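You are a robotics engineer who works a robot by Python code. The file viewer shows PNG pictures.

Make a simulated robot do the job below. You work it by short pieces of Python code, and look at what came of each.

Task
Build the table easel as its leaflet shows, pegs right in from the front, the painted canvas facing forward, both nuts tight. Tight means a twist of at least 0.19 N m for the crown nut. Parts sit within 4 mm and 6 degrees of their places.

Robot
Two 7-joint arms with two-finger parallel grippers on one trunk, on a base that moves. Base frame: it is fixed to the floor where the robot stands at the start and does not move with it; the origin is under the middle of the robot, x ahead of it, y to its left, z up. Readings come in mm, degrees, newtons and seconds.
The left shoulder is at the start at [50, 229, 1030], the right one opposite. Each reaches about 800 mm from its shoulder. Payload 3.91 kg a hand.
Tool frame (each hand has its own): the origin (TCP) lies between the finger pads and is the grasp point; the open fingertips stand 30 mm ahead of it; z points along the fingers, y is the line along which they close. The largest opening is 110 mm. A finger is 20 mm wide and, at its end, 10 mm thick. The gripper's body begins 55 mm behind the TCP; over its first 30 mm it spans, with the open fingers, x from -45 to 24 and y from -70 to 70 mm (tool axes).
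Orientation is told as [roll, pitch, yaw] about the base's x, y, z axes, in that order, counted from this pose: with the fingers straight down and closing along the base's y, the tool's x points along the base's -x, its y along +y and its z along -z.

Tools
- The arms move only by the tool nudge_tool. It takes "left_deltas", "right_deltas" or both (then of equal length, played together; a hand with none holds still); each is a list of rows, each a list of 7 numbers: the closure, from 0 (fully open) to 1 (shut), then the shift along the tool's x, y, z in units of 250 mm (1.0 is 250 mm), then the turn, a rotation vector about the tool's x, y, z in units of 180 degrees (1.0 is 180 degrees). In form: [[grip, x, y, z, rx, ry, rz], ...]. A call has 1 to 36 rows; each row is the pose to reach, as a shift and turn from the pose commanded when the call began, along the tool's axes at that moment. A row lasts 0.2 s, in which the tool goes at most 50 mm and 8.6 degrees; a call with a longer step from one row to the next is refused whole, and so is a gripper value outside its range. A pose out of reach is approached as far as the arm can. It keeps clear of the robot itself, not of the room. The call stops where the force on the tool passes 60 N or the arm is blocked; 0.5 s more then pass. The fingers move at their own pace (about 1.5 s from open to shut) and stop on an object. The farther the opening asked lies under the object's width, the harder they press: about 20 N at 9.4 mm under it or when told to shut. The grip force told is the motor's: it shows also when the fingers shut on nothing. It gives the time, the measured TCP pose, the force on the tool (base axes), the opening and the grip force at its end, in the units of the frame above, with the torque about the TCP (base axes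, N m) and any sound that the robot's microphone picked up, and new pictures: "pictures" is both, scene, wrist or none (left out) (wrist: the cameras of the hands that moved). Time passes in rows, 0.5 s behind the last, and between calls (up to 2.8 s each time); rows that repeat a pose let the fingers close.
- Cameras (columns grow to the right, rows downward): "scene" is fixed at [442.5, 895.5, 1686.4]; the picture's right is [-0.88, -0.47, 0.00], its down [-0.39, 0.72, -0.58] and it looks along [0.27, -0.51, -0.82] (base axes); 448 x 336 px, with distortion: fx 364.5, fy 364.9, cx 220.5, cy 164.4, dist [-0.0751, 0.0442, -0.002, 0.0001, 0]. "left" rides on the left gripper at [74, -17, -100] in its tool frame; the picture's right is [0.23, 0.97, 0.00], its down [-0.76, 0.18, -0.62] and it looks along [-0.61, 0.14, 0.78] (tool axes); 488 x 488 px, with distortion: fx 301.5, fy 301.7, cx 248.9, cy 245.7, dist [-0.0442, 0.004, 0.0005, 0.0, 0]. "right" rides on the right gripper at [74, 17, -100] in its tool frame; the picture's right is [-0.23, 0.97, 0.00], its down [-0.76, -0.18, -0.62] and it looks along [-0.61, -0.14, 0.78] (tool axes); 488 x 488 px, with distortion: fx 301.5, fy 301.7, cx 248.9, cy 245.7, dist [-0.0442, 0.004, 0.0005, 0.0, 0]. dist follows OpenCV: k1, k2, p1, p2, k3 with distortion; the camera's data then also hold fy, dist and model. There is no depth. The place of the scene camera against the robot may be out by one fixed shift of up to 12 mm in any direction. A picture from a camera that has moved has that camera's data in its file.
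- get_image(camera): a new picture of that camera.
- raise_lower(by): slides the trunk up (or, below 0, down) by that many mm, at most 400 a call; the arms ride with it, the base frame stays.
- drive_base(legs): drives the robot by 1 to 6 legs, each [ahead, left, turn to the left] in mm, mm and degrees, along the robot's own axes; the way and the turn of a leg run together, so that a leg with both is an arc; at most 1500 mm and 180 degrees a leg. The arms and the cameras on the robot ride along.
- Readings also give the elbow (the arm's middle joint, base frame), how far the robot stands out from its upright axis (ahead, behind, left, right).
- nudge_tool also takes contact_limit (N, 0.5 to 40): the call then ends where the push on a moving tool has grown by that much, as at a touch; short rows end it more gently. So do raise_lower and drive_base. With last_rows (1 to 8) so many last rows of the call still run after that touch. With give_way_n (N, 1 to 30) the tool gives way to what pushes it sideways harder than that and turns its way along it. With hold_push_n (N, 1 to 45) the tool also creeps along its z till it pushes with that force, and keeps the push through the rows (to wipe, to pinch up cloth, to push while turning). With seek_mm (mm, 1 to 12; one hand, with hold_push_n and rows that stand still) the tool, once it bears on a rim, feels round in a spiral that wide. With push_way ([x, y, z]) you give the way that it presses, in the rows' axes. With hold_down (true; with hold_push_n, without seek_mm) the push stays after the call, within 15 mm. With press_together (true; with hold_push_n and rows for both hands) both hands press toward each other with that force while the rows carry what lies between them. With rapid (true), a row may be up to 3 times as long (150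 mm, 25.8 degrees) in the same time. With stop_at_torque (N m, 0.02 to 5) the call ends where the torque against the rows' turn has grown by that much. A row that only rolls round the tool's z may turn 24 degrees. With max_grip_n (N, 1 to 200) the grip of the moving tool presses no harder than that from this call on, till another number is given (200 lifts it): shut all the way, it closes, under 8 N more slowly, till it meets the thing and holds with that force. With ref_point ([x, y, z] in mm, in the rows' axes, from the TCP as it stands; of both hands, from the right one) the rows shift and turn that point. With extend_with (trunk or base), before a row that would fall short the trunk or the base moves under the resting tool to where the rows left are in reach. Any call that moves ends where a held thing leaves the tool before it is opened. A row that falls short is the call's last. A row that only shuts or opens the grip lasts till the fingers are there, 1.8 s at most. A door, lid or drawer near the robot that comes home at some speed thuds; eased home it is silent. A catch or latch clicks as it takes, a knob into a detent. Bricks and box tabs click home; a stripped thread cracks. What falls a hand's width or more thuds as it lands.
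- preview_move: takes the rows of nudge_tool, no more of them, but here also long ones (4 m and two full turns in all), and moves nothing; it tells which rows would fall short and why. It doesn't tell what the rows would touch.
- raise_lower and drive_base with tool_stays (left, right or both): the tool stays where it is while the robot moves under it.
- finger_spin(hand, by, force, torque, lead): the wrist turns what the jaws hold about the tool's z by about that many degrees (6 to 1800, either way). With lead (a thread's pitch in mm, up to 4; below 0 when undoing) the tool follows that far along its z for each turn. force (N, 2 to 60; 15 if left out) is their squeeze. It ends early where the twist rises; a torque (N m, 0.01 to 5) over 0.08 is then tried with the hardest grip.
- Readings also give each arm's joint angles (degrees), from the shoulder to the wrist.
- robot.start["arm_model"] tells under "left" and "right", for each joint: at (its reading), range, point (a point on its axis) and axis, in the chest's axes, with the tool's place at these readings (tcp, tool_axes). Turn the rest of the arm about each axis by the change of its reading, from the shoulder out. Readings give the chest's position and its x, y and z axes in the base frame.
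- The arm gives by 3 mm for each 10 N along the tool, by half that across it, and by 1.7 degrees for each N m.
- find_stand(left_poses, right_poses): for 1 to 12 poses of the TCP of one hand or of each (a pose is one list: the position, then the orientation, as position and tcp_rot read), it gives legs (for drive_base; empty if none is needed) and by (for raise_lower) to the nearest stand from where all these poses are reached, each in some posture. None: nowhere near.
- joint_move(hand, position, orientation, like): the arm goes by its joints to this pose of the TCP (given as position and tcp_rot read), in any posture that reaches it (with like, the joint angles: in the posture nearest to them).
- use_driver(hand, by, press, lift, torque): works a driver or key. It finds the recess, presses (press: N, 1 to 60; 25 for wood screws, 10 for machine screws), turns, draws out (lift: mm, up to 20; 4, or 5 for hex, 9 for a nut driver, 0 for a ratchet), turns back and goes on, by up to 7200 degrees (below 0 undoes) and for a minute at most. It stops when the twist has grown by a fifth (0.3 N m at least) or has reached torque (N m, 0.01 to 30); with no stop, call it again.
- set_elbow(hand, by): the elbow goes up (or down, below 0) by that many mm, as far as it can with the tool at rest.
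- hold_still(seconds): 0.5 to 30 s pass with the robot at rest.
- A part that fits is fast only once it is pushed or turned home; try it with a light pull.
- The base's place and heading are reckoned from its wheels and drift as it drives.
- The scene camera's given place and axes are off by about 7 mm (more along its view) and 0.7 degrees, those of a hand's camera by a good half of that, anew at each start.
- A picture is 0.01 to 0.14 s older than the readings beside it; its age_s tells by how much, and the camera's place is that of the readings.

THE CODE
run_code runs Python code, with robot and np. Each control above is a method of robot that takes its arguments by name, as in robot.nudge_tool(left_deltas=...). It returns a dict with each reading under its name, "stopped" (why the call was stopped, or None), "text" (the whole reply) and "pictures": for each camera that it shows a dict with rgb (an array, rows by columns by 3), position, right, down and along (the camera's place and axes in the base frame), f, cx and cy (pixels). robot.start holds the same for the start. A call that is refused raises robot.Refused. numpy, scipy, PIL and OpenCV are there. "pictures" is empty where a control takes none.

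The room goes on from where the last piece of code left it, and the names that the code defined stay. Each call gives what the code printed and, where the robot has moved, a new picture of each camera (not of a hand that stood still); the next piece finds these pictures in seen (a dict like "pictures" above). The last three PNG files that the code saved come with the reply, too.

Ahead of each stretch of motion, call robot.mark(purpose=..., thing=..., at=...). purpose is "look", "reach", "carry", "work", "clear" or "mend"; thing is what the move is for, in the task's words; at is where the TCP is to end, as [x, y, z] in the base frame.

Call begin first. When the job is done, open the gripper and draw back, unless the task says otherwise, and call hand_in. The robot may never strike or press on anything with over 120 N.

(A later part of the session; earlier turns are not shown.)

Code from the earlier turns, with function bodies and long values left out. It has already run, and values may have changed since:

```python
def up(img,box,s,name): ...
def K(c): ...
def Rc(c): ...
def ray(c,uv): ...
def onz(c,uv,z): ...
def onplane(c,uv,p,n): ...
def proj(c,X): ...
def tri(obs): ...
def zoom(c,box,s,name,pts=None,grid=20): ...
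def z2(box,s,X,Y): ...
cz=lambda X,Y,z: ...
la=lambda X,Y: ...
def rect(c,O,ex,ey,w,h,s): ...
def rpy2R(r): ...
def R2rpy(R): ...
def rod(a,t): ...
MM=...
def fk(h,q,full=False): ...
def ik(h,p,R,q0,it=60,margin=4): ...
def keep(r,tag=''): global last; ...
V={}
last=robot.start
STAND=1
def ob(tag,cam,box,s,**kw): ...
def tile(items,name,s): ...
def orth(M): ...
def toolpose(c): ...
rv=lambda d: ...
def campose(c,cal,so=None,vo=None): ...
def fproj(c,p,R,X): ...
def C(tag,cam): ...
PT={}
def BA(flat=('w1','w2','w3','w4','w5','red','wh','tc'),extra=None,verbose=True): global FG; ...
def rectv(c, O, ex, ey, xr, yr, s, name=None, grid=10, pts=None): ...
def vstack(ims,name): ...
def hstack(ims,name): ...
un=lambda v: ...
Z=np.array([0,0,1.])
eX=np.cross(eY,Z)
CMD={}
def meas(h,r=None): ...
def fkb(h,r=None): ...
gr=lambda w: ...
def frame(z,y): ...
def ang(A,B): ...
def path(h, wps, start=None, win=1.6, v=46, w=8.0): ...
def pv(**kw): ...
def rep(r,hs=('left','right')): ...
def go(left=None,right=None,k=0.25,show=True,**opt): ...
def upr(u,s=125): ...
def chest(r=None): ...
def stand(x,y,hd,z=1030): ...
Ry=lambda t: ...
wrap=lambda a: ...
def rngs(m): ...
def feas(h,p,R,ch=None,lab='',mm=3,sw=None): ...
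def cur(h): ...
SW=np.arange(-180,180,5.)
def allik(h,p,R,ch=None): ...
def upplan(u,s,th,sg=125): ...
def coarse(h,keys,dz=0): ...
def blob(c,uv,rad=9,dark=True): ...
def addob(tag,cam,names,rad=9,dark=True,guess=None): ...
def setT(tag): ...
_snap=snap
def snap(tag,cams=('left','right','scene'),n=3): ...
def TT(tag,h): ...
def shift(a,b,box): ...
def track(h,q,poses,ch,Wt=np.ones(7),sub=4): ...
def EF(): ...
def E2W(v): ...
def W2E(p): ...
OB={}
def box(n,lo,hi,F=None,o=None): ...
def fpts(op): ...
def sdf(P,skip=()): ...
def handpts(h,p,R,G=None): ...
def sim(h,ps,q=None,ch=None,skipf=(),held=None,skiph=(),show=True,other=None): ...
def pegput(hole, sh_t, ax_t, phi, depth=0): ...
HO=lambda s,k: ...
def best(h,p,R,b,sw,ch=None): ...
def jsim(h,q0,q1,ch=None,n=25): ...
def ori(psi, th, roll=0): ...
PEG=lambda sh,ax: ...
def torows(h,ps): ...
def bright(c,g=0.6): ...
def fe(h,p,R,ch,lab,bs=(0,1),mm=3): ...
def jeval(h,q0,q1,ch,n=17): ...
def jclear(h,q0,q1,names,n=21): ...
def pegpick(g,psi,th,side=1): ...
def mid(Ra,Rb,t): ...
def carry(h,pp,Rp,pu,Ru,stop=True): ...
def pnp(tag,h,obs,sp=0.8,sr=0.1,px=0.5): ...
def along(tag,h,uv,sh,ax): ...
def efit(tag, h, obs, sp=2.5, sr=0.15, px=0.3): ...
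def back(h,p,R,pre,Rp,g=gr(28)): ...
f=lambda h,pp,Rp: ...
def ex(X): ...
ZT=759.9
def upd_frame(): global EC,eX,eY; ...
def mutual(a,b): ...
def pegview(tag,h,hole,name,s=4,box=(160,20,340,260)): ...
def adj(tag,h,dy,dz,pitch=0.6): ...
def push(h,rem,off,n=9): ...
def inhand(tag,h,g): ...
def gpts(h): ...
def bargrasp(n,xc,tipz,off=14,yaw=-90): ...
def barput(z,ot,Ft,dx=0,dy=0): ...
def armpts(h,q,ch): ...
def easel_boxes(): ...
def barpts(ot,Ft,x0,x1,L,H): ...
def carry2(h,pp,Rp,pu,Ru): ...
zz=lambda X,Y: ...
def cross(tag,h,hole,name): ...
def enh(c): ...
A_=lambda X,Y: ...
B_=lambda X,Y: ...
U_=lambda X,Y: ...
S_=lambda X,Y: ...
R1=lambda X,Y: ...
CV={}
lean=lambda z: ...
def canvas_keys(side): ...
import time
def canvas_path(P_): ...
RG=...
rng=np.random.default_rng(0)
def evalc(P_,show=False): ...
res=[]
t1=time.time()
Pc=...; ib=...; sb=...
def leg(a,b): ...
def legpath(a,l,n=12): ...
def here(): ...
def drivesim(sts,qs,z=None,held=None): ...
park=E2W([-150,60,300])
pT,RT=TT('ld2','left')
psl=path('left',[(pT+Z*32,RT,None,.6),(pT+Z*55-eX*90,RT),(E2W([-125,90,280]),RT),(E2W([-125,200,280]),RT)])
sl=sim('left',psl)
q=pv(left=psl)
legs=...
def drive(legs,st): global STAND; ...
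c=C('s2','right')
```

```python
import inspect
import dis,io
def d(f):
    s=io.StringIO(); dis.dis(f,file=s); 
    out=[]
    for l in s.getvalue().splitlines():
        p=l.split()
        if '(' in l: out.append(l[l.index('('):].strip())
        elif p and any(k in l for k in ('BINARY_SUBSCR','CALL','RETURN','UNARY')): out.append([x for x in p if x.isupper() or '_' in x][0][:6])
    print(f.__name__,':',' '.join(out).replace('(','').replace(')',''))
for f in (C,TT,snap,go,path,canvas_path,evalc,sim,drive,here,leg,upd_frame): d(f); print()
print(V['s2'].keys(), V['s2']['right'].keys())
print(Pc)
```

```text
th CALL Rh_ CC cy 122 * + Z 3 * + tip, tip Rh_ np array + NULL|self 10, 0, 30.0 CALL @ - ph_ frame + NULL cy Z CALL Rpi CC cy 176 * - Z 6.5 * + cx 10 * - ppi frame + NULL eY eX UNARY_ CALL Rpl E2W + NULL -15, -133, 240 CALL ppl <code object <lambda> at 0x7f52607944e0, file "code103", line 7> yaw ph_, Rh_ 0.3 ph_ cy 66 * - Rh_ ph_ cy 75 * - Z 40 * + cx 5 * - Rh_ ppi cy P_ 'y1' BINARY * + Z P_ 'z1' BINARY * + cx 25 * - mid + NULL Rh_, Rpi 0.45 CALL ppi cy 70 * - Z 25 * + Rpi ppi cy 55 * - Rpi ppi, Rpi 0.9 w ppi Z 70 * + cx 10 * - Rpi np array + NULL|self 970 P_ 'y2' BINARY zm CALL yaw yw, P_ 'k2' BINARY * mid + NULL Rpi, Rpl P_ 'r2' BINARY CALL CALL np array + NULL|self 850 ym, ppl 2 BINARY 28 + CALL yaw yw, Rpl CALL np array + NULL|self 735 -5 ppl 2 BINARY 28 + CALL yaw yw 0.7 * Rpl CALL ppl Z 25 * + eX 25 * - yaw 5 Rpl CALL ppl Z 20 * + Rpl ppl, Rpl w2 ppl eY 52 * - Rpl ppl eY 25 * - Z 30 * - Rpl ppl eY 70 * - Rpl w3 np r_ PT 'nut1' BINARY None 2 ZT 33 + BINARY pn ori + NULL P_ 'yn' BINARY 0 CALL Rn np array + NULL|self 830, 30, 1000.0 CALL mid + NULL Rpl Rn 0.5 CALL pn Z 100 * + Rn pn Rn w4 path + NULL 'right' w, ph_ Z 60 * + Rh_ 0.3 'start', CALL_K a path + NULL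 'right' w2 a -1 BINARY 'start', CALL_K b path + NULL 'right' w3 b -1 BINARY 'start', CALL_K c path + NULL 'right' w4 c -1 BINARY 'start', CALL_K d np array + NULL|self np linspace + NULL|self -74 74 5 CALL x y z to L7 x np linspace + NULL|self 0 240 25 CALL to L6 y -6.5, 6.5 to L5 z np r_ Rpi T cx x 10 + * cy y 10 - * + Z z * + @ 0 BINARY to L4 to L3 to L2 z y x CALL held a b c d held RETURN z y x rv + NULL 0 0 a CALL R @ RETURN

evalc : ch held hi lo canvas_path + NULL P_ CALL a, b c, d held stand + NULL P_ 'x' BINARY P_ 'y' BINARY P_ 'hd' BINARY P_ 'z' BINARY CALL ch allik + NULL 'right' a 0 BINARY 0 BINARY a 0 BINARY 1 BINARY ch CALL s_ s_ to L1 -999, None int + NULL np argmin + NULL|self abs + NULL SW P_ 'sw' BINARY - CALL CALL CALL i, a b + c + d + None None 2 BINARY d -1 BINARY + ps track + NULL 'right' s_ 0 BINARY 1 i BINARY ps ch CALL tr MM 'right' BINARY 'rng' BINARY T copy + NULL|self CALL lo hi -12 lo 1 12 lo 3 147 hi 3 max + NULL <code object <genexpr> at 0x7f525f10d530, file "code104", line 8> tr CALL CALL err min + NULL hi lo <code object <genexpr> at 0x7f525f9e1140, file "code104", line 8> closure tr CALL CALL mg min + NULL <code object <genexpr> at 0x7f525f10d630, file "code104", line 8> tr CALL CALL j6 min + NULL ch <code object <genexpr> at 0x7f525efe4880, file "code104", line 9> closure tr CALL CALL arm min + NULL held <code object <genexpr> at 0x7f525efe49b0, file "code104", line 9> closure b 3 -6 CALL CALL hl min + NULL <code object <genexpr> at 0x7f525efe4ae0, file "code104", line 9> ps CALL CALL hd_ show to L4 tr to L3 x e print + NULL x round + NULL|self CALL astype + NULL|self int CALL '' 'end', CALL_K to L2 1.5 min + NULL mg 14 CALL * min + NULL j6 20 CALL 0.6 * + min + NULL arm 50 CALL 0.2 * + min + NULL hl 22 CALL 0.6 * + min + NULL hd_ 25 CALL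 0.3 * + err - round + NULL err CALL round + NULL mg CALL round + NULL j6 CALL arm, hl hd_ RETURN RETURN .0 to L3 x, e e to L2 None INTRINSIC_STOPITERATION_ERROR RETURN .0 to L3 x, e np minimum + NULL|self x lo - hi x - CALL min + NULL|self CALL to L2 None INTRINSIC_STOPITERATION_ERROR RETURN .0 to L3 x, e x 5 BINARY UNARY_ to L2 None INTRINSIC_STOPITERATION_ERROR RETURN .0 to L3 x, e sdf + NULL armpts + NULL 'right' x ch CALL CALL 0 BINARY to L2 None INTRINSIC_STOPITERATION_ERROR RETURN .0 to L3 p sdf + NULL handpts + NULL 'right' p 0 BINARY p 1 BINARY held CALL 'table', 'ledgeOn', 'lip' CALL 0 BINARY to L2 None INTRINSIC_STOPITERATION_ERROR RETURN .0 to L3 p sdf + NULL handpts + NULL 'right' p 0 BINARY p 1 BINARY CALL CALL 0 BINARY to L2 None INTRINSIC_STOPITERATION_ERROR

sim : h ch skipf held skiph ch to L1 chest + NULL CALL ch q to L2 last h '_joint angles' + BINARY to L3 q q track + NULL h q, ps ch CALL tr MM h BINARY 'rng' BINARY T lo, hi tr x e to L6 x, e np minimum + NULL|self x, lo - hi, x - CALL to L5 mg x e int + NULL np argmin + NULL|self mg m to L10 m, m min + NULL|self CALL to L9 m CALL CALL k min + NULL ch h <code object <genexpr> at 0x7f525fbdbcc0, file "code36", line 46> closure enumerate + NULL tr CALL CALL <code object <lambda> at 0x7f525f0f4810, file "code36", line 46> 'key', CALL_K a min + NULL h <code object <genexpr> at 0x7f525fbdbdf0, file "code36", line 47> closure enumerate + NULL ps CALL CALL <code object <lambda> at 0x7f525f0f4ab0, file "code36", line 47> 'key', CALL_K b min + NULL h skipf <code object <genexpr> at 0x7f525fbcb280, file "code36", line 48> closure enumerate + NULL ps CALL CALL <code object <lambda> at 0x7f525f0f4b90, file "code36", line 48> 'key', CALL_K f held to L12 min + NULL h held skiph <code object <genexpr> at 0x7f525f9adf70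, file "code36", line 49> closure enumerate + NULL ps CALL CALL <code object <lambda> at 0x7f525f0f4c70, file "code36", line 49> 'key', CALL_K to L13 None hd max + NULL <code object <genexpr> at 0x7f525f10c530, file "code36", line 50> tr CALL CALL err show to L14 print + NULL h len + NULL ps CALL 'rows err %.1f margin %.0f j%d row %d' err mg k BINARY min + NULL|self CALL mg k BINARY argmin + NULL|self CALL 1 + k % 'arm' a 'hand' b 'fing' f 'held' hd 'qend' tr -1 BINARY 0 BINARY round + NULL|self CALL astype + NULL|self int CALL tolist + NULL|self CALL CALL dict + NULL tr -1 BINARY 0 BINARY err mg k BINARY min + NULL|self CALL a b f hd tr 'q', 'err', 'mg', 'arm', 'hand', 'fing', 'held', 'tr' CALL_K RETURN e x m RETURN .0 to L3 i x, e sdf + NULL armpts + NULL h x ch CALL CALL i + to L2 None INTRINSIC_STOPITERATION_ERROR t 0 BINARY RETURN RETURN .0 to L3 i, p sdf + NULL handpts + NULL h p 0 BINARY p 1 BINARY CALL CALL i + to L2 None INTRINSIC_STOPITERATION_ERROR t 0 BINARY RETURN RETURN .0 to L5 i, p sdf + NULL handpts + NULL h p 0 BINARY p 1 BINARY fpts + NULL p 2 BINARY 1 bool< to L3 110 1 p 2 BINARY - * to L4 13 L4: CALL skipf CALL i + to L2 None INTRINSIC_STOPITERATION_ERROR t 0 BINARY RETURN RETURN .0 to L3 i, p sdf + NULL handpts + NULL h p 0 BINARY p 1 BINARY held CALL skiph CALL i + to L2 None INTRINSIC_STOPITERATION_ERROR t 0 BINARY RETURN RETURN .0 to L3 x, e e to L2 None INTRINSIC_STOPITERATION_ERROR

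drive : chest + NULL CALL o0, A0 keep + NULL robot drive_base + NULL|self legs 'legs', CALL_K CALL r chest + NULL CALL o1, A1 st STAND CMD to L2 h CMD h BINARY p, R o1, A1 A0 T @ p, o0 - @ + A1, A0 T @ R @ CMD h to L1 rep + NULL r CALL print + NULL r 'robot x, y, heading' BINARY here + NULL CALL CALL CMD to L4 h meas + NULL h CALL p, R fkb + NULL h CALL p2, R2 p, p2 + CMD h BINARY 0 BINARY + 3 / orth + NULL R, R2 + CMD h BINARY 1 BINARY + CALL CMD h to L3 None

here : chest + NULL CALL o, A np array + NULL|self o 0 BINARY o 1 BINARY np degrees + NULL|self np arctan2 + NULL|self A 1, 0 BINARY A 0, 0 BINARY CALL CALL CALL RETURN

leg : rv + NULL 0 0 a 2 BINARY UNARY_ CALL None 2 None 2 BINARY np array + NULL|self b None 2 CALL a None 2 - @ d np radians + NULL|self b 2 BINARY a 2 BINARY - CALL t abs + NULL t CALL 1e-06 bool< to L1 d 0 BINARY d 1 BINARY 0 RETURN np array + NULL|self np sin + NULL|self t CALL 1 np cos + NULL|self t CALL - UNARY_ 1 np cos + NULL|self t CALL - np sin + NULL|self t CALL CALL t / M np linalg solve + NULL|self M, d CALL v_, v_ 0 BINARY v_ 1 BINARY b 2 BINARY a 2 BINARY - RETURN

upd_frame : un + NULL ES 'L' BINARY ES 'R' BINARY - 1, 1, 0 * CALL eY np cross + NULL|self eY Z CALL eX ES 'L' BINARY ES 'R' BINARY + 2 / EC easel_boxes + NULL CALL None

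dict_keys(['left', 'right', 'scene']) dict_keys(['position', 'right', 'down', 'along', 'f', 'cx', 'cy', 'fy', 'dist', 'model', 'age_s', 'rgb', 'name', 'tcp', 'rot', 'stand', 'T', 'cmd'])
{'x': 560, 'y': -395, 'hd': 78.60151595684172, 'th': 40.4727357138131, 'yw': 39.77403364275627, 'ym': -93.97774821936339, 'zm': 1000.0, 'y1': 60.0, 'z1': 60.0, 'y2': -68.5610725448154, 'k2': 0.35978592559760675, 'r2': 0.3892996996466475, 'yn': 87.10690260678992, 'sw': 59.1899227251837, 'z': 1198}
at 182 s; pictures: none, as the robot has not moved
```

```python
for f in (C,TT,snap,go,pv,keep,rep,meas,chest): d(f); print()
from PIL import Image
Image.fromarray(V['s2']['right']['rgb'].astype(np.uint8)).resize((976,976),Image.BICUBIC).save('a.png')
Image.fromarray(V['s2']['left']['rgb'].astype(np.uint8)).resize((976,976),Image.BICUBIC).save('b.png')
Image.fromarray(V['s2']['scene']['rgb'].astype(np.uint8)).resize((1120,840),Image.BICUBIC).save('c.png')
```

```text
C : dict + NULL V tag BINARY cam BINARY CALL c campose + NULL c CAL cam BINARY SO get + NULL|self c 'stand' BINARY CALL VO get + NULL|self tag, cam CALL CALL p, R p, c 'position' R T c 'right' c 'down' c 'along' c RETURN

TT : toolpose + NULL V tag BINARY h BINARY CALL p, R VO get + NULL|self tag, h np zeros + NULL|self 6 CALL CALL vo, p vo None 3 + rv + NULL vo 3 None CALL R @ RETURN

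snap : _snap + NULL tag, cams n CALL o setT + NULL tag CALL o RETURN

go : 'left' left 'right' right h ps to L5 h, ps ps to L4 to L2 h, ps to L2 kw h ps max + NULL <code object <genexpr> at 0x7f525f99fd30, file "code15", line 50> kw values + NULL|self CALL CALL CALL n kw items + NULL|self CALL h ps to L9 h, ps h list + NULL ps CALL ps -1 BINARY n len + NULL ps CALL - * + to L8 kw h ps range + NULL 0 n 36 CALL to L19 i keep + NULL robot nudge_tool  kw items + NULL|self CALL h ps to L14 h, ps h '_deltas' + torows + NULL h, ps i, i 36 + CALL to L13 ps h opt CALL_F CALL r LOG append + NULL|self r CALL kw items + NULL|self CALL to L17 h, ps ps, i i 36 + -1 BINARY p, R g, p R CMD h g GR h to L16 r 'stopped' BINARY to L18 to L11 to L20 show to L21 rep + NULL r kw CALL kw to L26 h meas + NULL h CALL p, R fkb + NULL h CALL p2, R2 p, p2 + 2 / p orth + NULL R, R2 + CALL R CMD h BINARY pc Rcm r 'stopped' BINARY to L23 'hold_push_n' opt to L23 'give_way_n' opt to L24 1 to L25 k kk pc kk p pc - * + orth + NULL 1 kk - Rcm * kk R * + CALL CMD h to L22 r RETURN ps h ps h ps h RETURN .0 to L3 x len + NULL x CALL to L2 None INTRINSIC_STOPITERATION_ERROR

pv : a max + NULL <code object <genexpr> at 0x7f525f99fb30, file "code15", line 35> kw values + NULL|self CALL CALL CALL n kw items + NULL|self CALL to L7 h, ps list + NULL ps CALL ps -1 BINARY n len + NULL ps CALL - * + ps n 36 bool> to L6 np linspace + NULL|self 0 n 1 - 36 CALL i to L4 i, ps int + NULL round + NULL i CALL CALL BINARY to L3 ps i torows + NULL h, ps CALL a, h '_deltas' + to L1 robot preview_move  a CALL_F r print + NULL n 'rows:' r 'text' BINARY CALL r RETURN i RETURN .0 to L3 x len + NULL x CALL to L2 None INTRINSIC_STOPITERATION_ERROR

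keep : r last r RETURN

rep : print + NULL 't' r 't' BINARY 'stopped:' r 'stopped' BINARY CALL hs to L2 h meas + NULL h, r CALL p, R fkb + NULL h, r CALL p2, R2 print + NULL h 'p' p 'rpy' np array + NULL|self r, h '_tcp_rot' + BINARY CALL '| -cmd' p CMD h BINARY 0 BINARY - np degrees + NULL|self Rot from_matrix + NULL|self R CMD h BINARY 1 BINARY T @ CALL as_rotvec + NULL|self CALL CALL round + NULL|self 2 CALL tolist + NULL|self CALL 'fk-cmd' p2 CMD h BINARY 0 BINARY - '\n   F' r, h '_ft_force' + BINARY 'T' r, h '_wrist_torque' + BINARY 'open' r, h '_opening' + BINARY 'gf' r, h '_gripper_force' + BINARY 'q' r, h '_joint angles' + BINARY 'elb' r, h '_elbow' + BINARY CALL to L1 'left_', 'right_', 't:', 'trunk travel', 'robot x', 'stands out', 'chest axes' known r 'text' BINARY split + NULL|self '\n' CALL to L5 l l startswith + NULL|self known CALL to L4 to L3 print + NULL '  ' l CALL to L3 None

meas : r to L1 last r np array + NULL|self r, h '_position' + BINARY float CALL rpy2R + NULL r, h '_tcp_rot' + BINARY CALL RETURN

chest : r to L1 last r np array + NULL|self r 'chest position' BINARY float CALL orth + NULL np array + NULL|self r 'chest axes' BINARY CALL T CALL RETURN
at 182 s; pictures: a.png, b.png, c.png
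```

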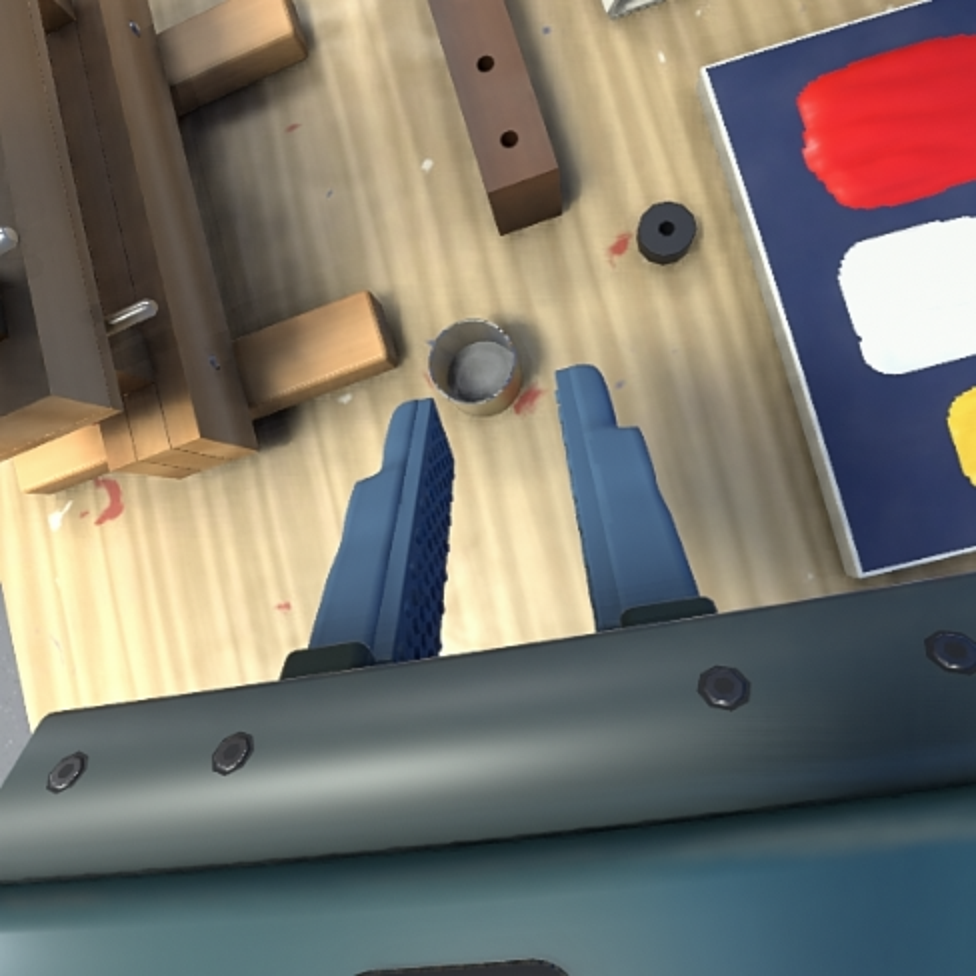

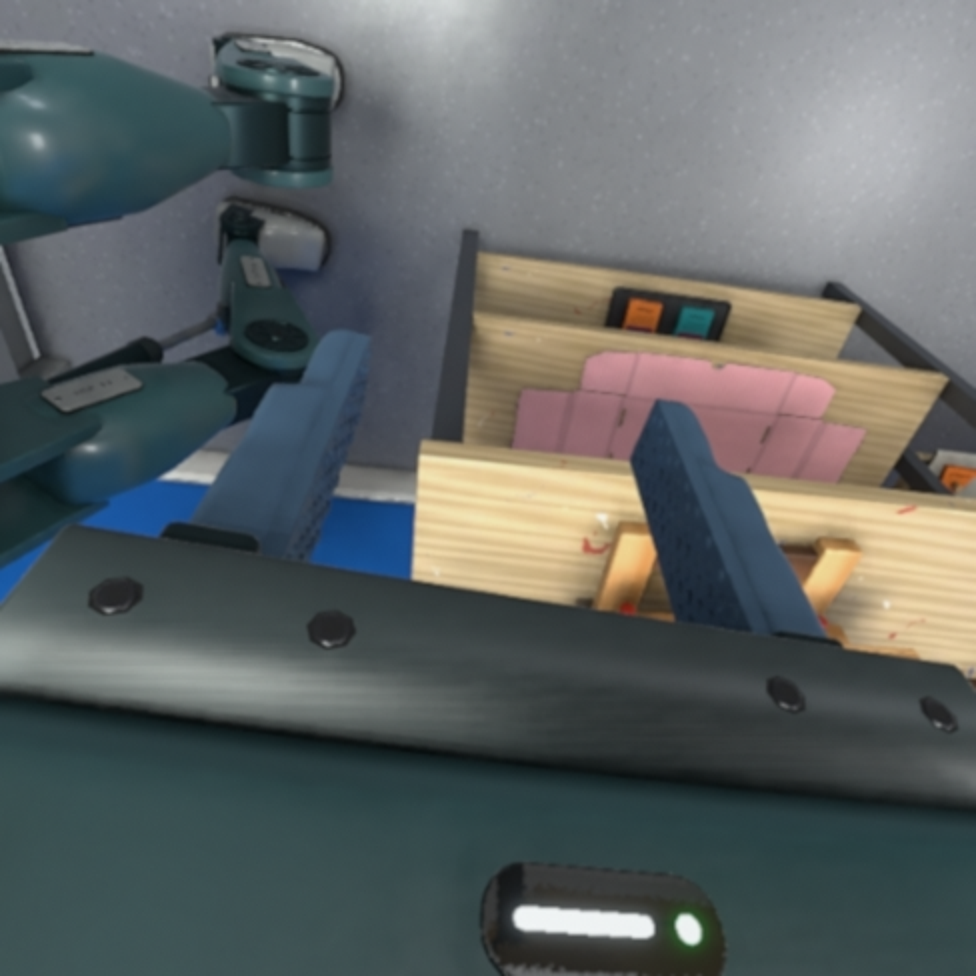

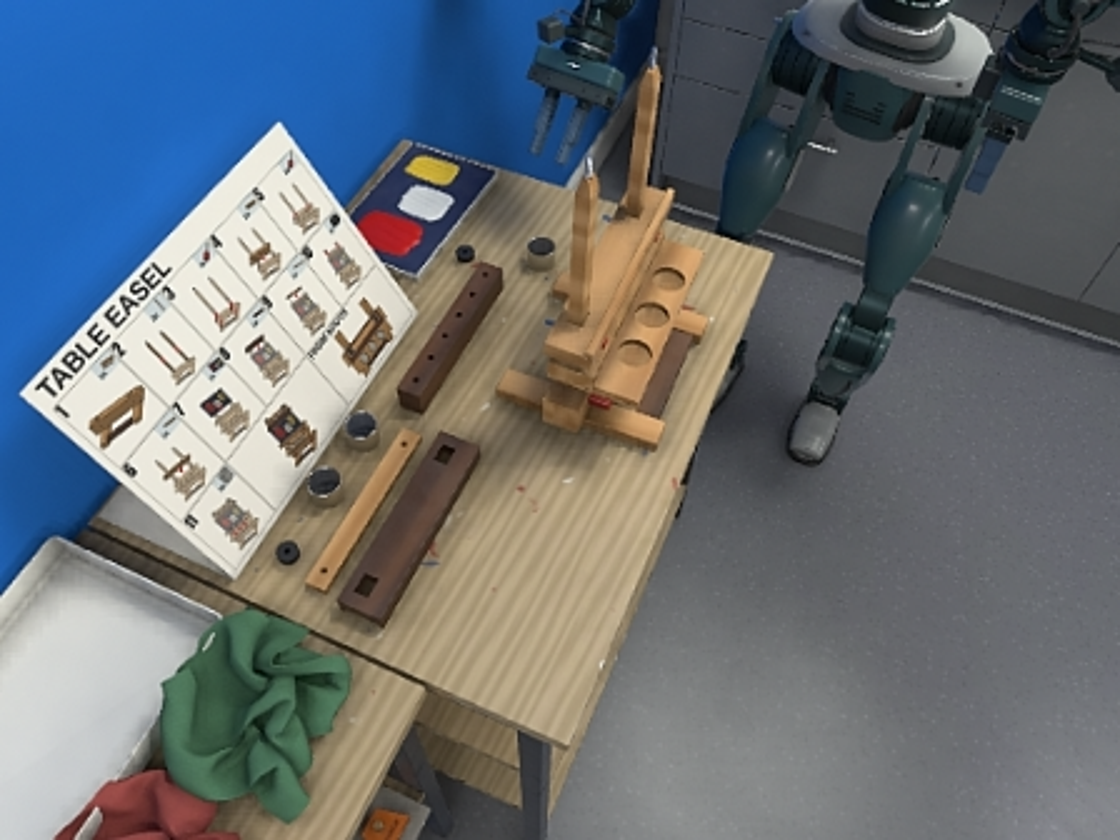

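```python
for f in (_snap,setT,toolpose,campose,fkb,torows,pnp,efit): d(f); print()
print(last.keys()); print(last['text'])
c=V['s2']['right']; print({k:c[k] for k in ('position','tcp','rot','stand','T','cmd')})
```

```text
snap : out cams to L11 cn range + NULL n CALL i to L4 i robot get_image + NULL|self cn 'camera', CALL_K 'pictures' BINARY cn BINARY to L3 ims i dict + NULL ims -1 BINARY CALL c np mean + NULL|self ims i to L8 i, i 'rgb' BINARY to L7 i 0 CALL round + NULL|self CALL astype + NULL|self np uint8 CALL c 'rgb' cn, c 'name' cn 'scene' bool!= to L10 np array + NULL|self last cn '_position' + BINARY CALL c 'tcp' np array + NULL|self last cn '_tcp_rot' + BINARY CALL c 'rot' STAND c 'stand' c, out cn to L1 out V tag out RETURN i i

setT : V tag BINARY items + NULL|self CALL to L3 h, c h 'scene' bool== to L2 to L1 c pop + NULL|self 'T' None CALL toolpose + NULL c CALL p, R fkb + NULL h CALL p2, R2 CMD h BINARY pc, Rk 2 p * p2 + pc + 4 / orth + NULL 2 R * R2 + Rk + CALL c 'T' pc copy + NULL|self CALL Rk copy + NULL|self CALL c 'cmd' to L1 None

toolpose : 'T' c to L1 c 'T' BINARY RETURN NOM c 'name' BINARY BINARY p0, Rm orth + NULL rpy2R + NULL c 'rot' BINARY CALL Rc + NULL c CALL Rm T @ + CALL R c 'tcp' BINARY c 'position' BINARY + R, p0 @ - 2 / R RETURN

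campose : c 'name' BINARY 'scene' bool== to L1 c 'position' BINARY cal None 3 + rv + NULL cal 3 None CALL Rc + NULL c CALL @ RETURN toolpose + NULL c CALL p, R vo to L2 p, vo None 3 + p rv + NULL vo 3 None CALL R @ R so to L3 rv + NULL 0 0 so 2 BINARY CALL Q np array + NULL|self 740, 214, 0.0 CALL o, o Q, p o - @ + np r_ so None 2 0 BINARY + p, Q R @ R NOM c 'name' BINARY BINARY p0, Rm p, R p0, cal None 3 + @ + R rv + NULL cal 3 None CALL @ Rm @ RETURN

fkb : r to L1 last r fk + NULL h, r h '_joint angles' + BINARY CALL p, R orth + NULL np array + NULL|self r 'chest axes' BINARY CALL T CALL A np array + NULL|self r 'chest position' BINARY CALL A, p @ + A, R @ RETURN

torows : a prev w CMD h BINARY p0, R0_ out np zeros + NULL|self 3 CALL prev ps to L3 p, R g Rot from_matrix + NULL|self R0_ T R @ CALL as_rotvec + NULL|self CALL w np linalg norm + NULL|self w CALL a a 1e-06 bool> to L2 min + NULL a w <code object <genexpr> at 0x7f525fbdb800, file "code39", line 6> closure -1, 0, 1 CALL prev <code object <lambda> at 0x7f525fa28ad0, file "code39", line 6> closure 'key', CALL_K w w prev out append + NULL|self float + NULL g CALL R0_ T p, p0 - @ 250 / tolist + NULL|self CALL + w np pi / tolist + NULL|self CALL + CALL to L1 out RETURN RETURN .0 to L3 k w a / a 2 np pi * k * + * to L2 None INTRINSIC_STOPITERATION_ERROR np linalg norm + NULL|self x prev - CALL RETURN

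pnp : h sp sr px U X c V tag BINARY h BINARY c np array + NULL|self obs o to L3 o, o 0 BINARY to L2 o CALL X np array + NULL|self obs o to L7 o, o 1 BINARY to L6 o CALL U U X c h px sp sr <code object f at 0x7f525f9fc540, file "code51", line 4> closure f least_squares + NULL f np zeros + NULL|self 6 CALL 'soft_l1' 2 'loss', 'f_scale' CALL_K s, s x VO tag h print + NULL 'pnp' s x round + NULL|self 2 CALL tolist + NULL|self CALL 'res' s fun None -6 px * round + NULL|self 1 CALL tolist + NULL|self CALL CALL None o o campose + NULL c CAL h BINARY SO get + NULL|self c 'stand' BINARY CALL x CALL p, R np r_ fproj + NULL c p, R X CALL U - ravel + NULL|self CALL px / x None 3 sp / x 3 None sr / BINARY RETURN

efit : VO pop + NULL|self tag, h None CALL pnp + NULL tag, h obs e u to L3 e, u E2W + NULL e CALL u to L2 u e sp, sr px CALL print + NULL '  easel seems shifted by' EF + NULL CALL T UNARY_ VO tag, h BINARY None 3 @ CALL None u e

dict_keys(['stopped', 'text', 't', 'left_position', 'left_tcp_rot', 'left_ft_force', 'left_wrist_torque', 'left_opening', 'left_gripper_force', 'left_joint angles', 'left_elbow', 'right_position', 'right_tcp_rot', 'right_ft_force', 'right_wrist_torque', 'right_opening', 'right_gripper_force', 'right_joint angles', 'right_elbow', 'trunk travel left (down, up)', 'robot x, y, heading', 'stands out', 'chest position', 'chest axes', 'pictures'])
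t: 182.0
left_position: [385.4, -40.4, 1042.7]
left_tcp_rot: [0.2, 0.1, -3.1]
left_ft_force: [0.3, -0.3, 1.2]
left_wrist_torque: [0.03, 0.02, -0.03]
left_opening: 69.9
left_gripper_force: 0.0
left_joint angles: [128.3, 49.7, -124.9, 130.3, 105.9, -72.2, -18.7]
left_elbow: [114.0, -138.4, 1317.6]
right_position: [887.7, 29.9, 920.4]
right_tcp_rot: [-0.3, 42.7, -93.3]
right_ft_force: [-0.2, 0.0, -0.6]
right_wrist_torque: [0.0, 0.01, 0.0]
right_opening: 27.9
right_gripper_force: 0.0
right_joint angles: [85.4, 75.4, -114.8, 126.9, 24.4, -50.3, -100.0]
right_elbow: [1083.4, -282.2, 1178.4]
trunk travel left (down, up): [-416.0, 87.0]
robot x, y, heading: [550.7, -391.4, 85.9]
stands out: [472.0, 295.0, 524.0, 591.0]
chest position: [552.7, -392.7, 1196.2]
chest axes: [[0.068, 0.9977, 0.0], [-0.9977, 0.068, 0.0004], [0.0004, 0.0, 1.0]]
{'position': array([ 903.3,   15.1, 1043. ]), 'tcp': array([887.7,  29.9, 920.4]), 'rot': array([ -0.3,  42.7, -93.3]), 'stand': 2, 'T': (array([887.8,  29.7, 920.2]), array([[ 0. ,  1. ,  0. ],
       [ 0.7, -0.1,  0.7],
       [ 0.7, -0. , -0.7]])), 'cmd': (array([888.4,  29.7, 920.6]), array([[ 0. ,  1. ,  0. ],
       [ 0.7, -0.1,  0.7],
       [ 0.7, -0. , -0.7]]))}
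at 182 s; pictures: none, as the robot has not moved
```

```python
from scipy.optimize import least_squares
from scipy.spatial.transform import Rotation as Rot
PIV=np.array([740,214,0.])
WQ=np.eye(3); Wt_=np.zeros(3)     # true = WQ@reading+Wt_
def R2rpy(R):
    R0=rpy2R([0,0,0])
    return Rot.from_matrix(R@R0.T).as_euler('xyz',degrees=True)
print(R2rpy(rpy2R([-0.3,42.7,-93.3])), R2rpy(rpy2R([40,-20,130])))
cr=C('s2','right'); cl=C('s2','left')
def rough(c,X): return np.round(proj(c,np.array(X)),1)
obs=[]
for nm,X,uv in [('nut1',PT['nut1'],(866/2.6,297/2.6)),('g1',PT['g1']-35*Z,(661/2.6,181/2.6)),('g2',PT['g2']-35*Z,(630/2.6,83/2.6)),('w5',PT['w5'],(555/2.6,215/2.6))]:
    b=blob(cr,uv,rad=6,dark=(nm!='w5'))
    print(nm,uv,b,rough(cr,X))
for nm in ['tc','red','w1','w2','w4']:
    print(nm,'left',rough(cl,PT[nm]),'right',rough(cr,PT[nm]))
zoom(cl,(190,190,488,360),4,'a.png')
zoom(cr,(0,0,300,320),3.6,'b.png')
```

```text
[ -0.3  42.7 -93.3] [ 40. -20. 130.]
nut1 (333.07692307692304, 114.23076923076923) (np.float64(332.7886357125543), np.float64(113.81906829150049)) [[321.5 104.8]]
g1 (254.23076923076923, 69.61538461538461) (np.float64(254.07527561158543), np.float64(69.21505923208908)) [[242.3  62.4]]
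g2 (242.3076923076923, 31.923076923076923) (np.float64(242.2235432733505), np.float64(31.48125535561268)) [[229.9  25.4]]
w5 (213.46153846153845, 82.6923076923077) (np.float64(211.4406542592612), np.float64(82.76585284385665)) [[203.2  77.2]]
tc left [[212.1 227. ]] right [[ 22.3 407.2]]
red left [[458.5 249.6]] right [[-42.5  68.2]]
w1 left [[260.4 327.9]] right [[204.8 241.6]]
w2 left [[435.3 284.7]] right [[12.7 38.4]]
w4 left [[394.5 337.2]] right [[137.9 -14.8]]
at 182 s; pictures: a.png, b.png
```

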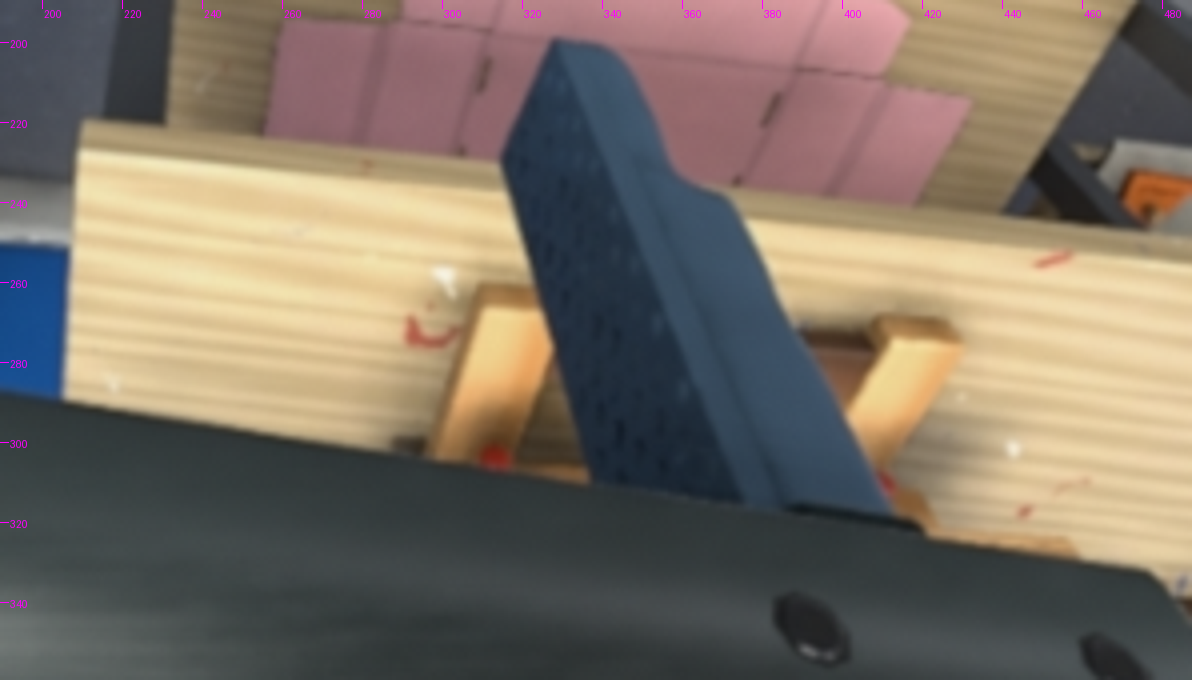

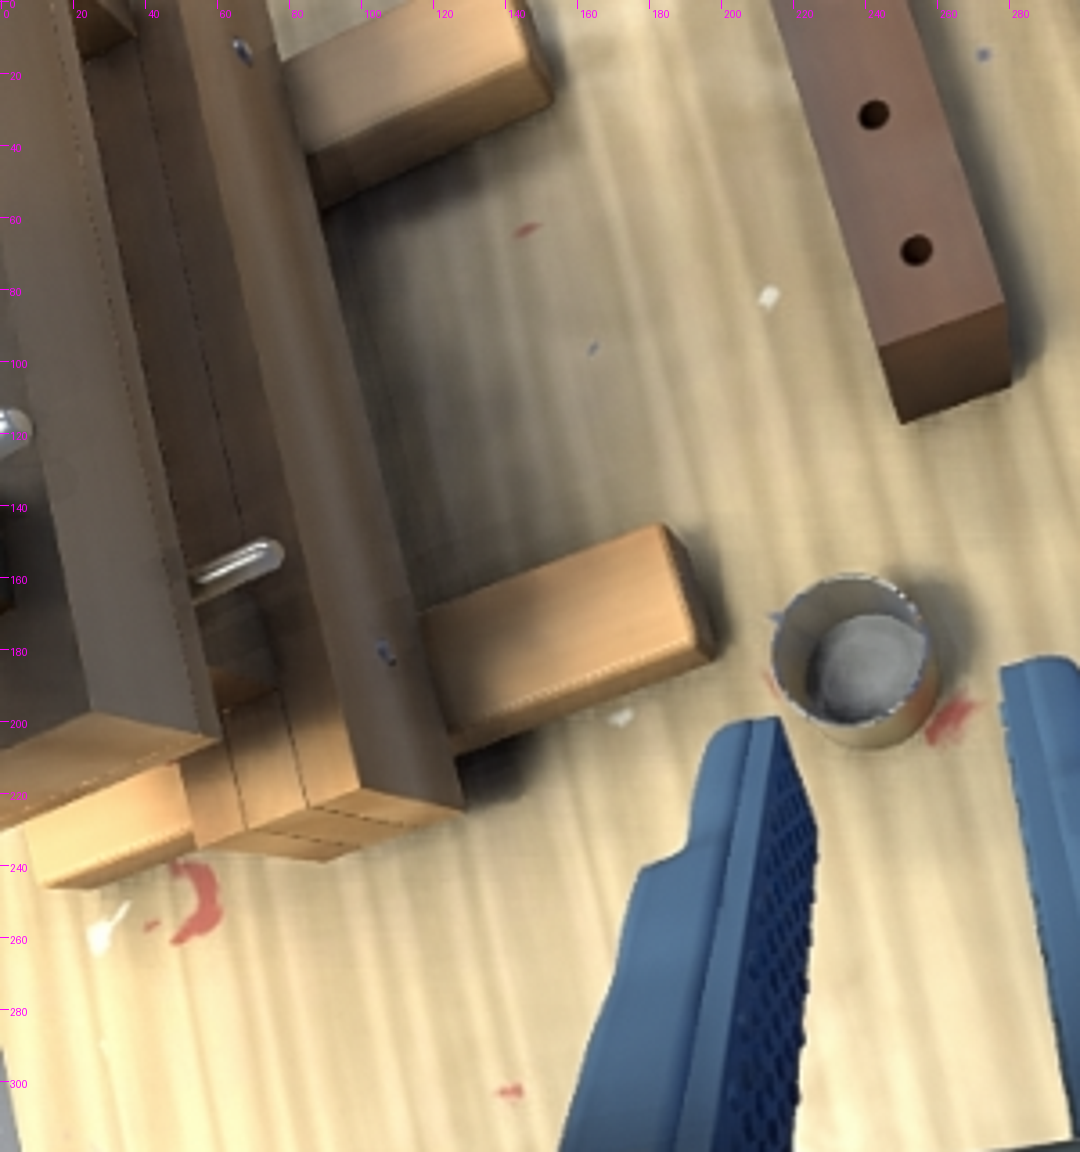

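```python
def fitstand(tag,obs,prior=(30,30,3)):
    # obs: (cam, X, uv); finds (dx,dy,dyaw) about PIV such that corrected camera sees X at uv
    def f(x):
        Q=rv([0,0,x[2]]); r=[]
        for h,X,uv in obs:
            c=C(tag,h)
            Xr=PIV+Q.T@(np.array(X)-PIV-np.r_[x[:2],0])
            r+=list(np.ravel(proj(c,Xr))-np.array(uv))
        return np.r_[r,x/np.array(prior)]
    s=least_squares(f,np.zeros(3),loss='soft_l1'); print('stand',s.x.round(2),'res',s.fun[:-3].round(1).tolist()); return s.x
obs=[('right',PT['nut1'],(332.8,113.8)),('right',PT['g1']-35*Z,(254.1,69.2)),('right',PT['g2']-35*Z,(242.2,31.5)),('right',PT['w5'],(213.1,81.7)),
('left',PT['tc'],(209.5,227.0)),('left',PT['red'],(452.75,254.5)),('left',PT['w2'],(430,289)),('left',PT['w3'],(442.75,301.75))]
x2=fitstand('s2',obs)
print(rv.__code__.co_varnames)
```

```text
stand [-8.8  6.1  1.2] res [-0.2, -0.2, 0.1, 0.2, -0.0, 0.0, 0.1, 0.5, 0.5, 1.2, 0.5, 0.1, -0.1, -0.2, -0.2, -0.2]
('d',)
at 182 s; pictures: none, as the robot has not moved
```

```python
def _fixpic(c,Q,t):
    c['position']=Q@np.array(c['position'],float)+t
    for k in ('right','down','along'): c[k]=Q@np.array(c[k],float)
def _fix(r,Q,t):
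    for h in ('left','right'):
        if h+'_position' in r:
            r[h+'_position']=(Q@np.array(r[h+'_position'],float)+t).round(2).tolist()
            r[h+'_tcp_rot']=R2rpy(Q@rpy2R(r[h+'_tcp_rot'])).round(3).tolist()
            r[h+'_elbow']=(Q@np.array(r[h+'_elbow'],float)+t).round(1).tolist()
            r[h+'_ft_force']=(Q@np.array(r[h+'_ft_force'],float)).round(1).tolist()
            r[h+'_wrist_torque']=(Q@np.array(r[h+'_wrist_torque'],float)).round(2).tolist()
    if 'chest position' in r:
        r['chest position']=(Q@np.array(r['chest position'],float)+t).tolist()
        r['chest axes']=(np.array(r['chest axes'],float)@Q.T).tolist()
    for k,c in r.get('pictures',{}).items():
        if k!='scene': _fixpic(c,Q,t)
def keep(r,tag=''):
    global last
    if not r.get('_fixed'):
        _fix(r,WQ,Wt_); r['_fixed']=True
    last=r; return r
_snap0=_snap
def _snap(tag,cams,n):
    out=_snap0(tag,cams,n)
    for k,c in out.items():
        if k!='scene': _fixpic(c,WQ,Wt_)
    return out
def shiftworld(x,tags):
    global WQ,Wt_
    Q=rv([0,0,x[2]]); t=PIV-Q@PIV+np.r_[x[:2],0]
    WQ=Q@WQ; Wt_=Q@Wt_+t
    _fix(last,Q,t)
    for h in CMD: CMD[h]=(Q@CMD[h][0]+t,Q@CMD[h][1])
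    for tag in tags:
        for h,c in V[tag].items():
            if h=='scene': continue
            _fixpic(c,Q,t); c['tcp']=Q@c['tcp']+t; c['rot']=R2rpy(Q@rpy2R(c['rot']))
            for k in ('T','cmd'): c[k]=(Q@c[k][0]+t,Q@c[k][1])
def toraw(p,R): return (WQ.T@(p-Wt_)).tolist(), R2rpy(WQ.T@R).tolist()
last['_fixed']=True
shiftworld(x2,['s2'])
fitstand('s2',obs); print(here()); rep(last)
snap('s2b'); fitstand('s2b',obs)
cr=C('s2b','right')
zoom(cr,(300,0,488,310),3.6,'a.png',pts=[CV[k] for k in CV] if False else None)
print({k:(np.round(v,1),proj(cr,v).round(1)) for k,v in CV.items()})
```

```text
stand [-0. -0.  0.] res [-0.2, -0.2, 0.1, 0.2, -0.0, 0.0, 0.1, 0.5, 0.5, 1.2, 0.5, 0.1, -0.1, -0.2, -0.2, -0.2]
[ 556.7 -390.4   87.3]
t 182.0 stopped: None
left p [ 382.   -41.7 1042.7] rpy [ 0.2  0.1 -1.9] | -cmd [0.2 1.  0.2] [-0.03, 0.03, 0.1] fk-cmd [ 0.2 -0.3  0.4] 
   F [0.3, -0.3, 1.2] T [0.03, 0.02, -0.03] open 69.9 gf 0.0 q [128.3, 49.7, -124.9, 130.3, 105.9, -72.2, -18.7] elb [112.7, -145.3, 1317.6]
right p [882.7  39.2 920.4] rpy [ -0.3  42.7 -92.1] | -cmd [-0.7  0.1 -0.2] [0.05, 0.07, 0.1] fk-cmd [ 0.1 -0.  -0.2] 
   F [-0.2, -0.0, -0.6] T [-0.0, 0.01, 0.0] open 27.9 gf 0.0 q [85.4, 75.4, -114.8, 126.9, 24.4, -50.3, -100.0] elb [1084.9, -268.8, 1178.4]
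   chest position: [552.7, -392.7, 1196.2]
stand [-0. -0.  0.] res [-0.2, -0.2, 0.1, 0.2, -0.0, 0.0, 0.1, 0.5, 0.5, 1.2, 0.5, 0.1, -0.1, -0.2, -0.2, -0.2]
{'NL': (array([997.6, 224.5, 772.5]), array([[352.5,  33.1]])), 'NR': (array([1005.9,  -15.1,  772.9]), array([[432. , 287.8]])), 'FL': (array([1145.4,  230. ,  773.2]), array([[515.2, -16.6]])), 'FR': (array([1149.2,   -7.6,  776.9]), array([[611.9, 241.6]])), 'tFR': (array([1180.1,  -23.3,  761.2]), array([[636.1, 253.1]]))}
at 182 s; pictures: a.png
```

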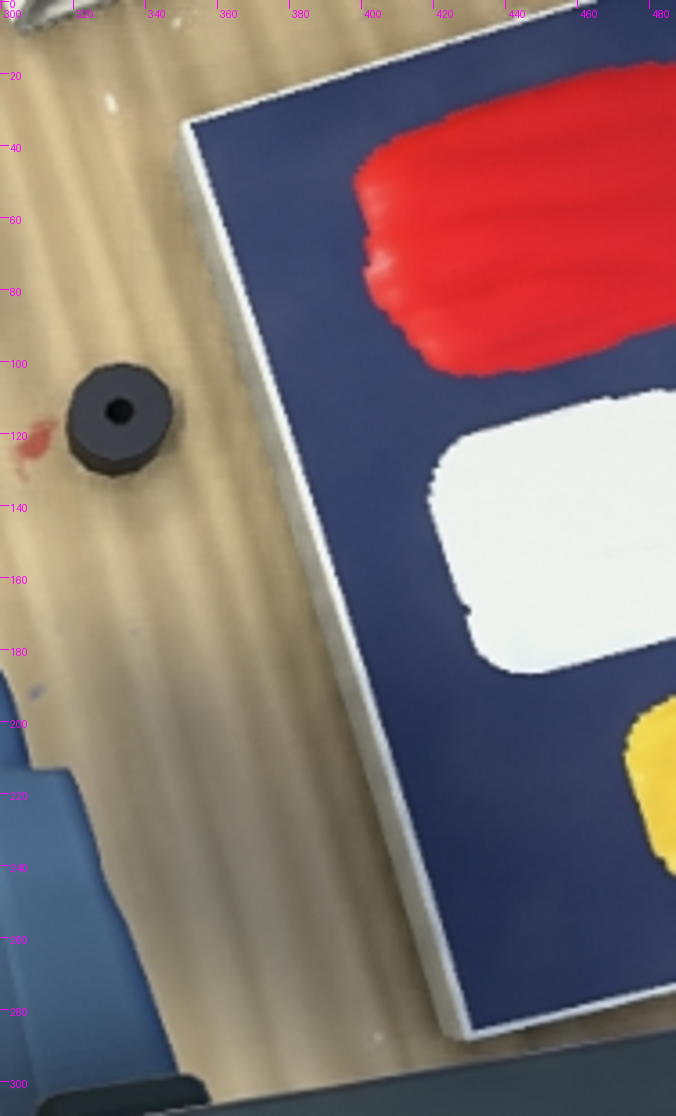

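```python
for nm,uv in (('NL',(350.0,33.0)),('NR',(429.7,288.0))):
    for z in (ZT+12,ZT+13,ZT+14): print(nm,onz(cr,uv,z).round(1))
print('top edge', onz(cr,(462,0.3),ZT+13).round(1),'near edge',onz(cr,(487,274.7),ZT+13).round(1))
print('bottom edge', onz(cr,(422,285),ZT).round(1), onz(cr,(347.5,39),ZT).round(1))
P2=dict(Pc); P2.update(x=556.7,y=-390.4,hd=87.3,z=1196)
print(evalc(P2,show=True))
print(cur('right'), SW)
print(MM['right']['rng'])
print({k:(np.round(v[0],0),np.round(v[1],0)) for k,v in OB.items()})
```

```text
NL [995.7 225.7 771.9]
NL [995.3 225.  772.9]
NL [995.  224.3 773.9]
NR [1004.4  -15.   771.9]
NR [1004.   -14.9  772.9]
NR [1003.6  -14.7  773.9]
top edge [1097.5  227.2  772.9] near edge [1051.1  -13.6  772.9]
bottom edge [1003.4  -13.1  759.9] [996.2 229.  759.9]
[ 43  44 -34  49  67 -43 -20][ 33  46 -33  53  69 -37 -20][ 20  59 -29  75  69 -36  -5][  1  66 -20  84  86 -22  -3][-24  61   1  91 111 -17 -20][-33  45  18  93 121 -26 -31][-33  33  26  89 131 -36 -37][-33  24  31  84 140 -45 -38][-32  19  35  78 147 -52 -36][-23  19  31  69 147 -52 -37][-23  20  30  73 146 -48 -35][-33  21  32  93 145 -38 -30][-39  24  34 108 140 -35 -32][-45  28  38 121 134 -33 -33][-43  26  38 124 131 -39 -43][-41  24  38 126 129 -46 -55][-40  24  37 128 126 -52 -65][-38  26  34 132 120 -52 -72][-31  30  13 138  94 -30 -55][-16  12  -2 136  46 -34 -29][ -9 -13  -6 128  18 -34 -29][-10 -16  -4 124  15 -27 -30][-18 -14  -6 129  16 -24 -30][-23 -13  -6 132  17 -23 -30][-24 -14  -6 136  16 -28 -29][-16 -18   2 141  10 -54 -25][ -1 -15   9 142   5 -82 -20][  13   -9   14  135    3 -104  -18][  23   -3   17  117    1 -112  -18][  32   11   10   93    9 -113  -10][  44   14    7   63    6 -108  -13][ 43  14   6  50   6 -95 -13][ 43  14   6  48   6 -92 -14](np.float64(32.00298411766684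), (0, -6, 17, 73.9, 26.1, 25.2))
right branch 1 swivel 105.0 err 4.3
None [-180. -175. -170. -165. -160. -155. -150. -145. -140. -135. -130. -125. -120. -115. -110. -105. -100.  -95.  -90.  -85.  -80.  -75.  -70.  -65.
  -60.  -55.  -50.  -45.  -40.  -35.  -30.  -25.  -20.  -15.  -10.   -5.    0.    5.   10.   15.   20.   25.   30.   35.   40.   45.   50.   55.
   60.   65.   70.   75.   80.   85.   90.   95.  100.  105.  110.  115.  120.  125.  130.  135.  140.  145.  150.  155.  160.  165.  170.  175.]
[[ -66.  170.]
 [ -23.  147.]
 [-147.  147.]
 [   2.  144.]
 [-164.  164.]
 [-115.  115.]
 [-172.  172.]]
{'beam': (array([722., 224., 802.]), array([[ 1., -0.,  0.],
       [ 0.,  1.,  0.],
       [-0., -0.,  1.]])), 'upR': (array([730., 134., 955.]), array([[ 1., -0.,  0.],
       [ 0.,  1.,  0.],
       [-0., -0.,  1.]])), 'upL': (array([714., 313., 955.]), array([[ 1., -0.,  0.],
       [ 0.,  1.,  0.],
       [-0., -0.,  1.]])), 'footR': (array([720., 133., 770.]), array([[ 1., -0.,  0.],
       [ 0.,  1.,  0.],
       [-0., -0.,  1.]])), 'footL': (array([704., 312., 770.]), array([[ 1., -0.,  0.],
       [ 0.,  1.,  0.],
       [-0., -0.,  1.]])), 'xbar': (array([627., 215., 766.]), array([[ 1., -0.,  0.],
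       [ 0.,  1.,  0.],
       [-0., -0.,  1.]])), 'table': (array([830., 704., 380.]), array([[ 1., -0.,  0.],
       [ 0.,  1.,  0.],
       [ 0.,  0.,  1.]])), 'wall': (array([1223.,  130., 1130.]), array([[ 1., -0.,  0.],
       [ 0.,  1.,  0.],
       [ 0.,  0.,  1.]])), 'rack': (array([894., 293., 779.]), array([[ 1., -0.,  0.],
       [ 0.,  1.,  0.],
       [-0., -0.,  1.]])), 'cupA': (array([872., 108., 778.]), array([[ 1., -0.,  0.],
       [ 0.,  1.,  0.],
       [ 0.,  0.,  1.]])), 'cupBC': (array([917., 511., 777.]), array([[ 1., -0.,  0.],
       [ 0.,  1.,  0.],
       [-0., -0.,  1.]])), 'leaf': (array([1017.,  513.,  894.]), array([[ 1., -0.,  0.],
       [ 0.,  1.,  0.],
       [-0.,  0.,  1.]])), 'dark': (array([797., 544., 772.]), array([[ 1., -0.,  0.],
       [ 0.,  1.,  0.],
       [-0., -0.,  1.]])), 'crown': (array([857., 548., 765.]), array([[ 1., -0.,  0.],
       [ 0.,  1.,  0.],
       [-0., -0.,  1.]])), 'pegL': (array([709., 313., 827.]), array([[ 1., -0.,  0.],
       [ 0.,  1.,  0.],
       [-0., -0.,  1.]])), 'pegR': (array([726., 134., 827.]), array([[ 1., -0.,  0.],
       [ 0.,  1.,  0.],
       [-0., -0.,  1.]])), 'stR': (array([ 730.,  134., 1140.]), array([[ 1., -0.,  0.],
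       [ 0.,  1.,  0.],
       [-0., -0.,  1.]])), 'stL': (array([ 714.,  313., 1140.]), array([[ 1., -0.,  0.],
       [ 0.,  1.,  0.],
       [-0., -0.,  1.]])), 'trayBar': (array([715., 223., 875.]), array([[ 1., -0.,  0.],
       [ 0.,  1.,  0.],
       [-0., -0.,  1.]])), 'trayShelf': (array([661., 218., 868.]), array([[ 1., -0.,  0.],
       [ 0.,  1.,  0.],
       [-0., -0.,  1.]])), 'pegL2': (array([716., 314., 910.]), array([[ 1., -0.,  0.],
       [ 0.,  1.,  0.],
       [-0., -0.,  1.]])), 'pegR2': (array([733., 134., 910.]), array([[ 1., -0.,  0.],
       [ 0.,  1.,  0.],
       [-0., -0.,  1.]])), 'cab': (array([  468., -1106.,   530.]), array([[ 1., -0.,  0.],
       [ 0.,  1.,  0.],
       [ 0.,  0.,  1.]])), 'ledgeOn': (array([715., 223., 926.]), array([[ 1., -0.,  0.],
       [ 0.,  1.,  0.],
       [-0., -0.,  1.]])), 'lip': (array([692., 221., 940.]), array([[ 1., -0.,  0.],
       [ 0.,  1.,  0.],
       [-0., -0.,  1.]]))}
at 182 s; pictures: none, as the robot has not moved
```

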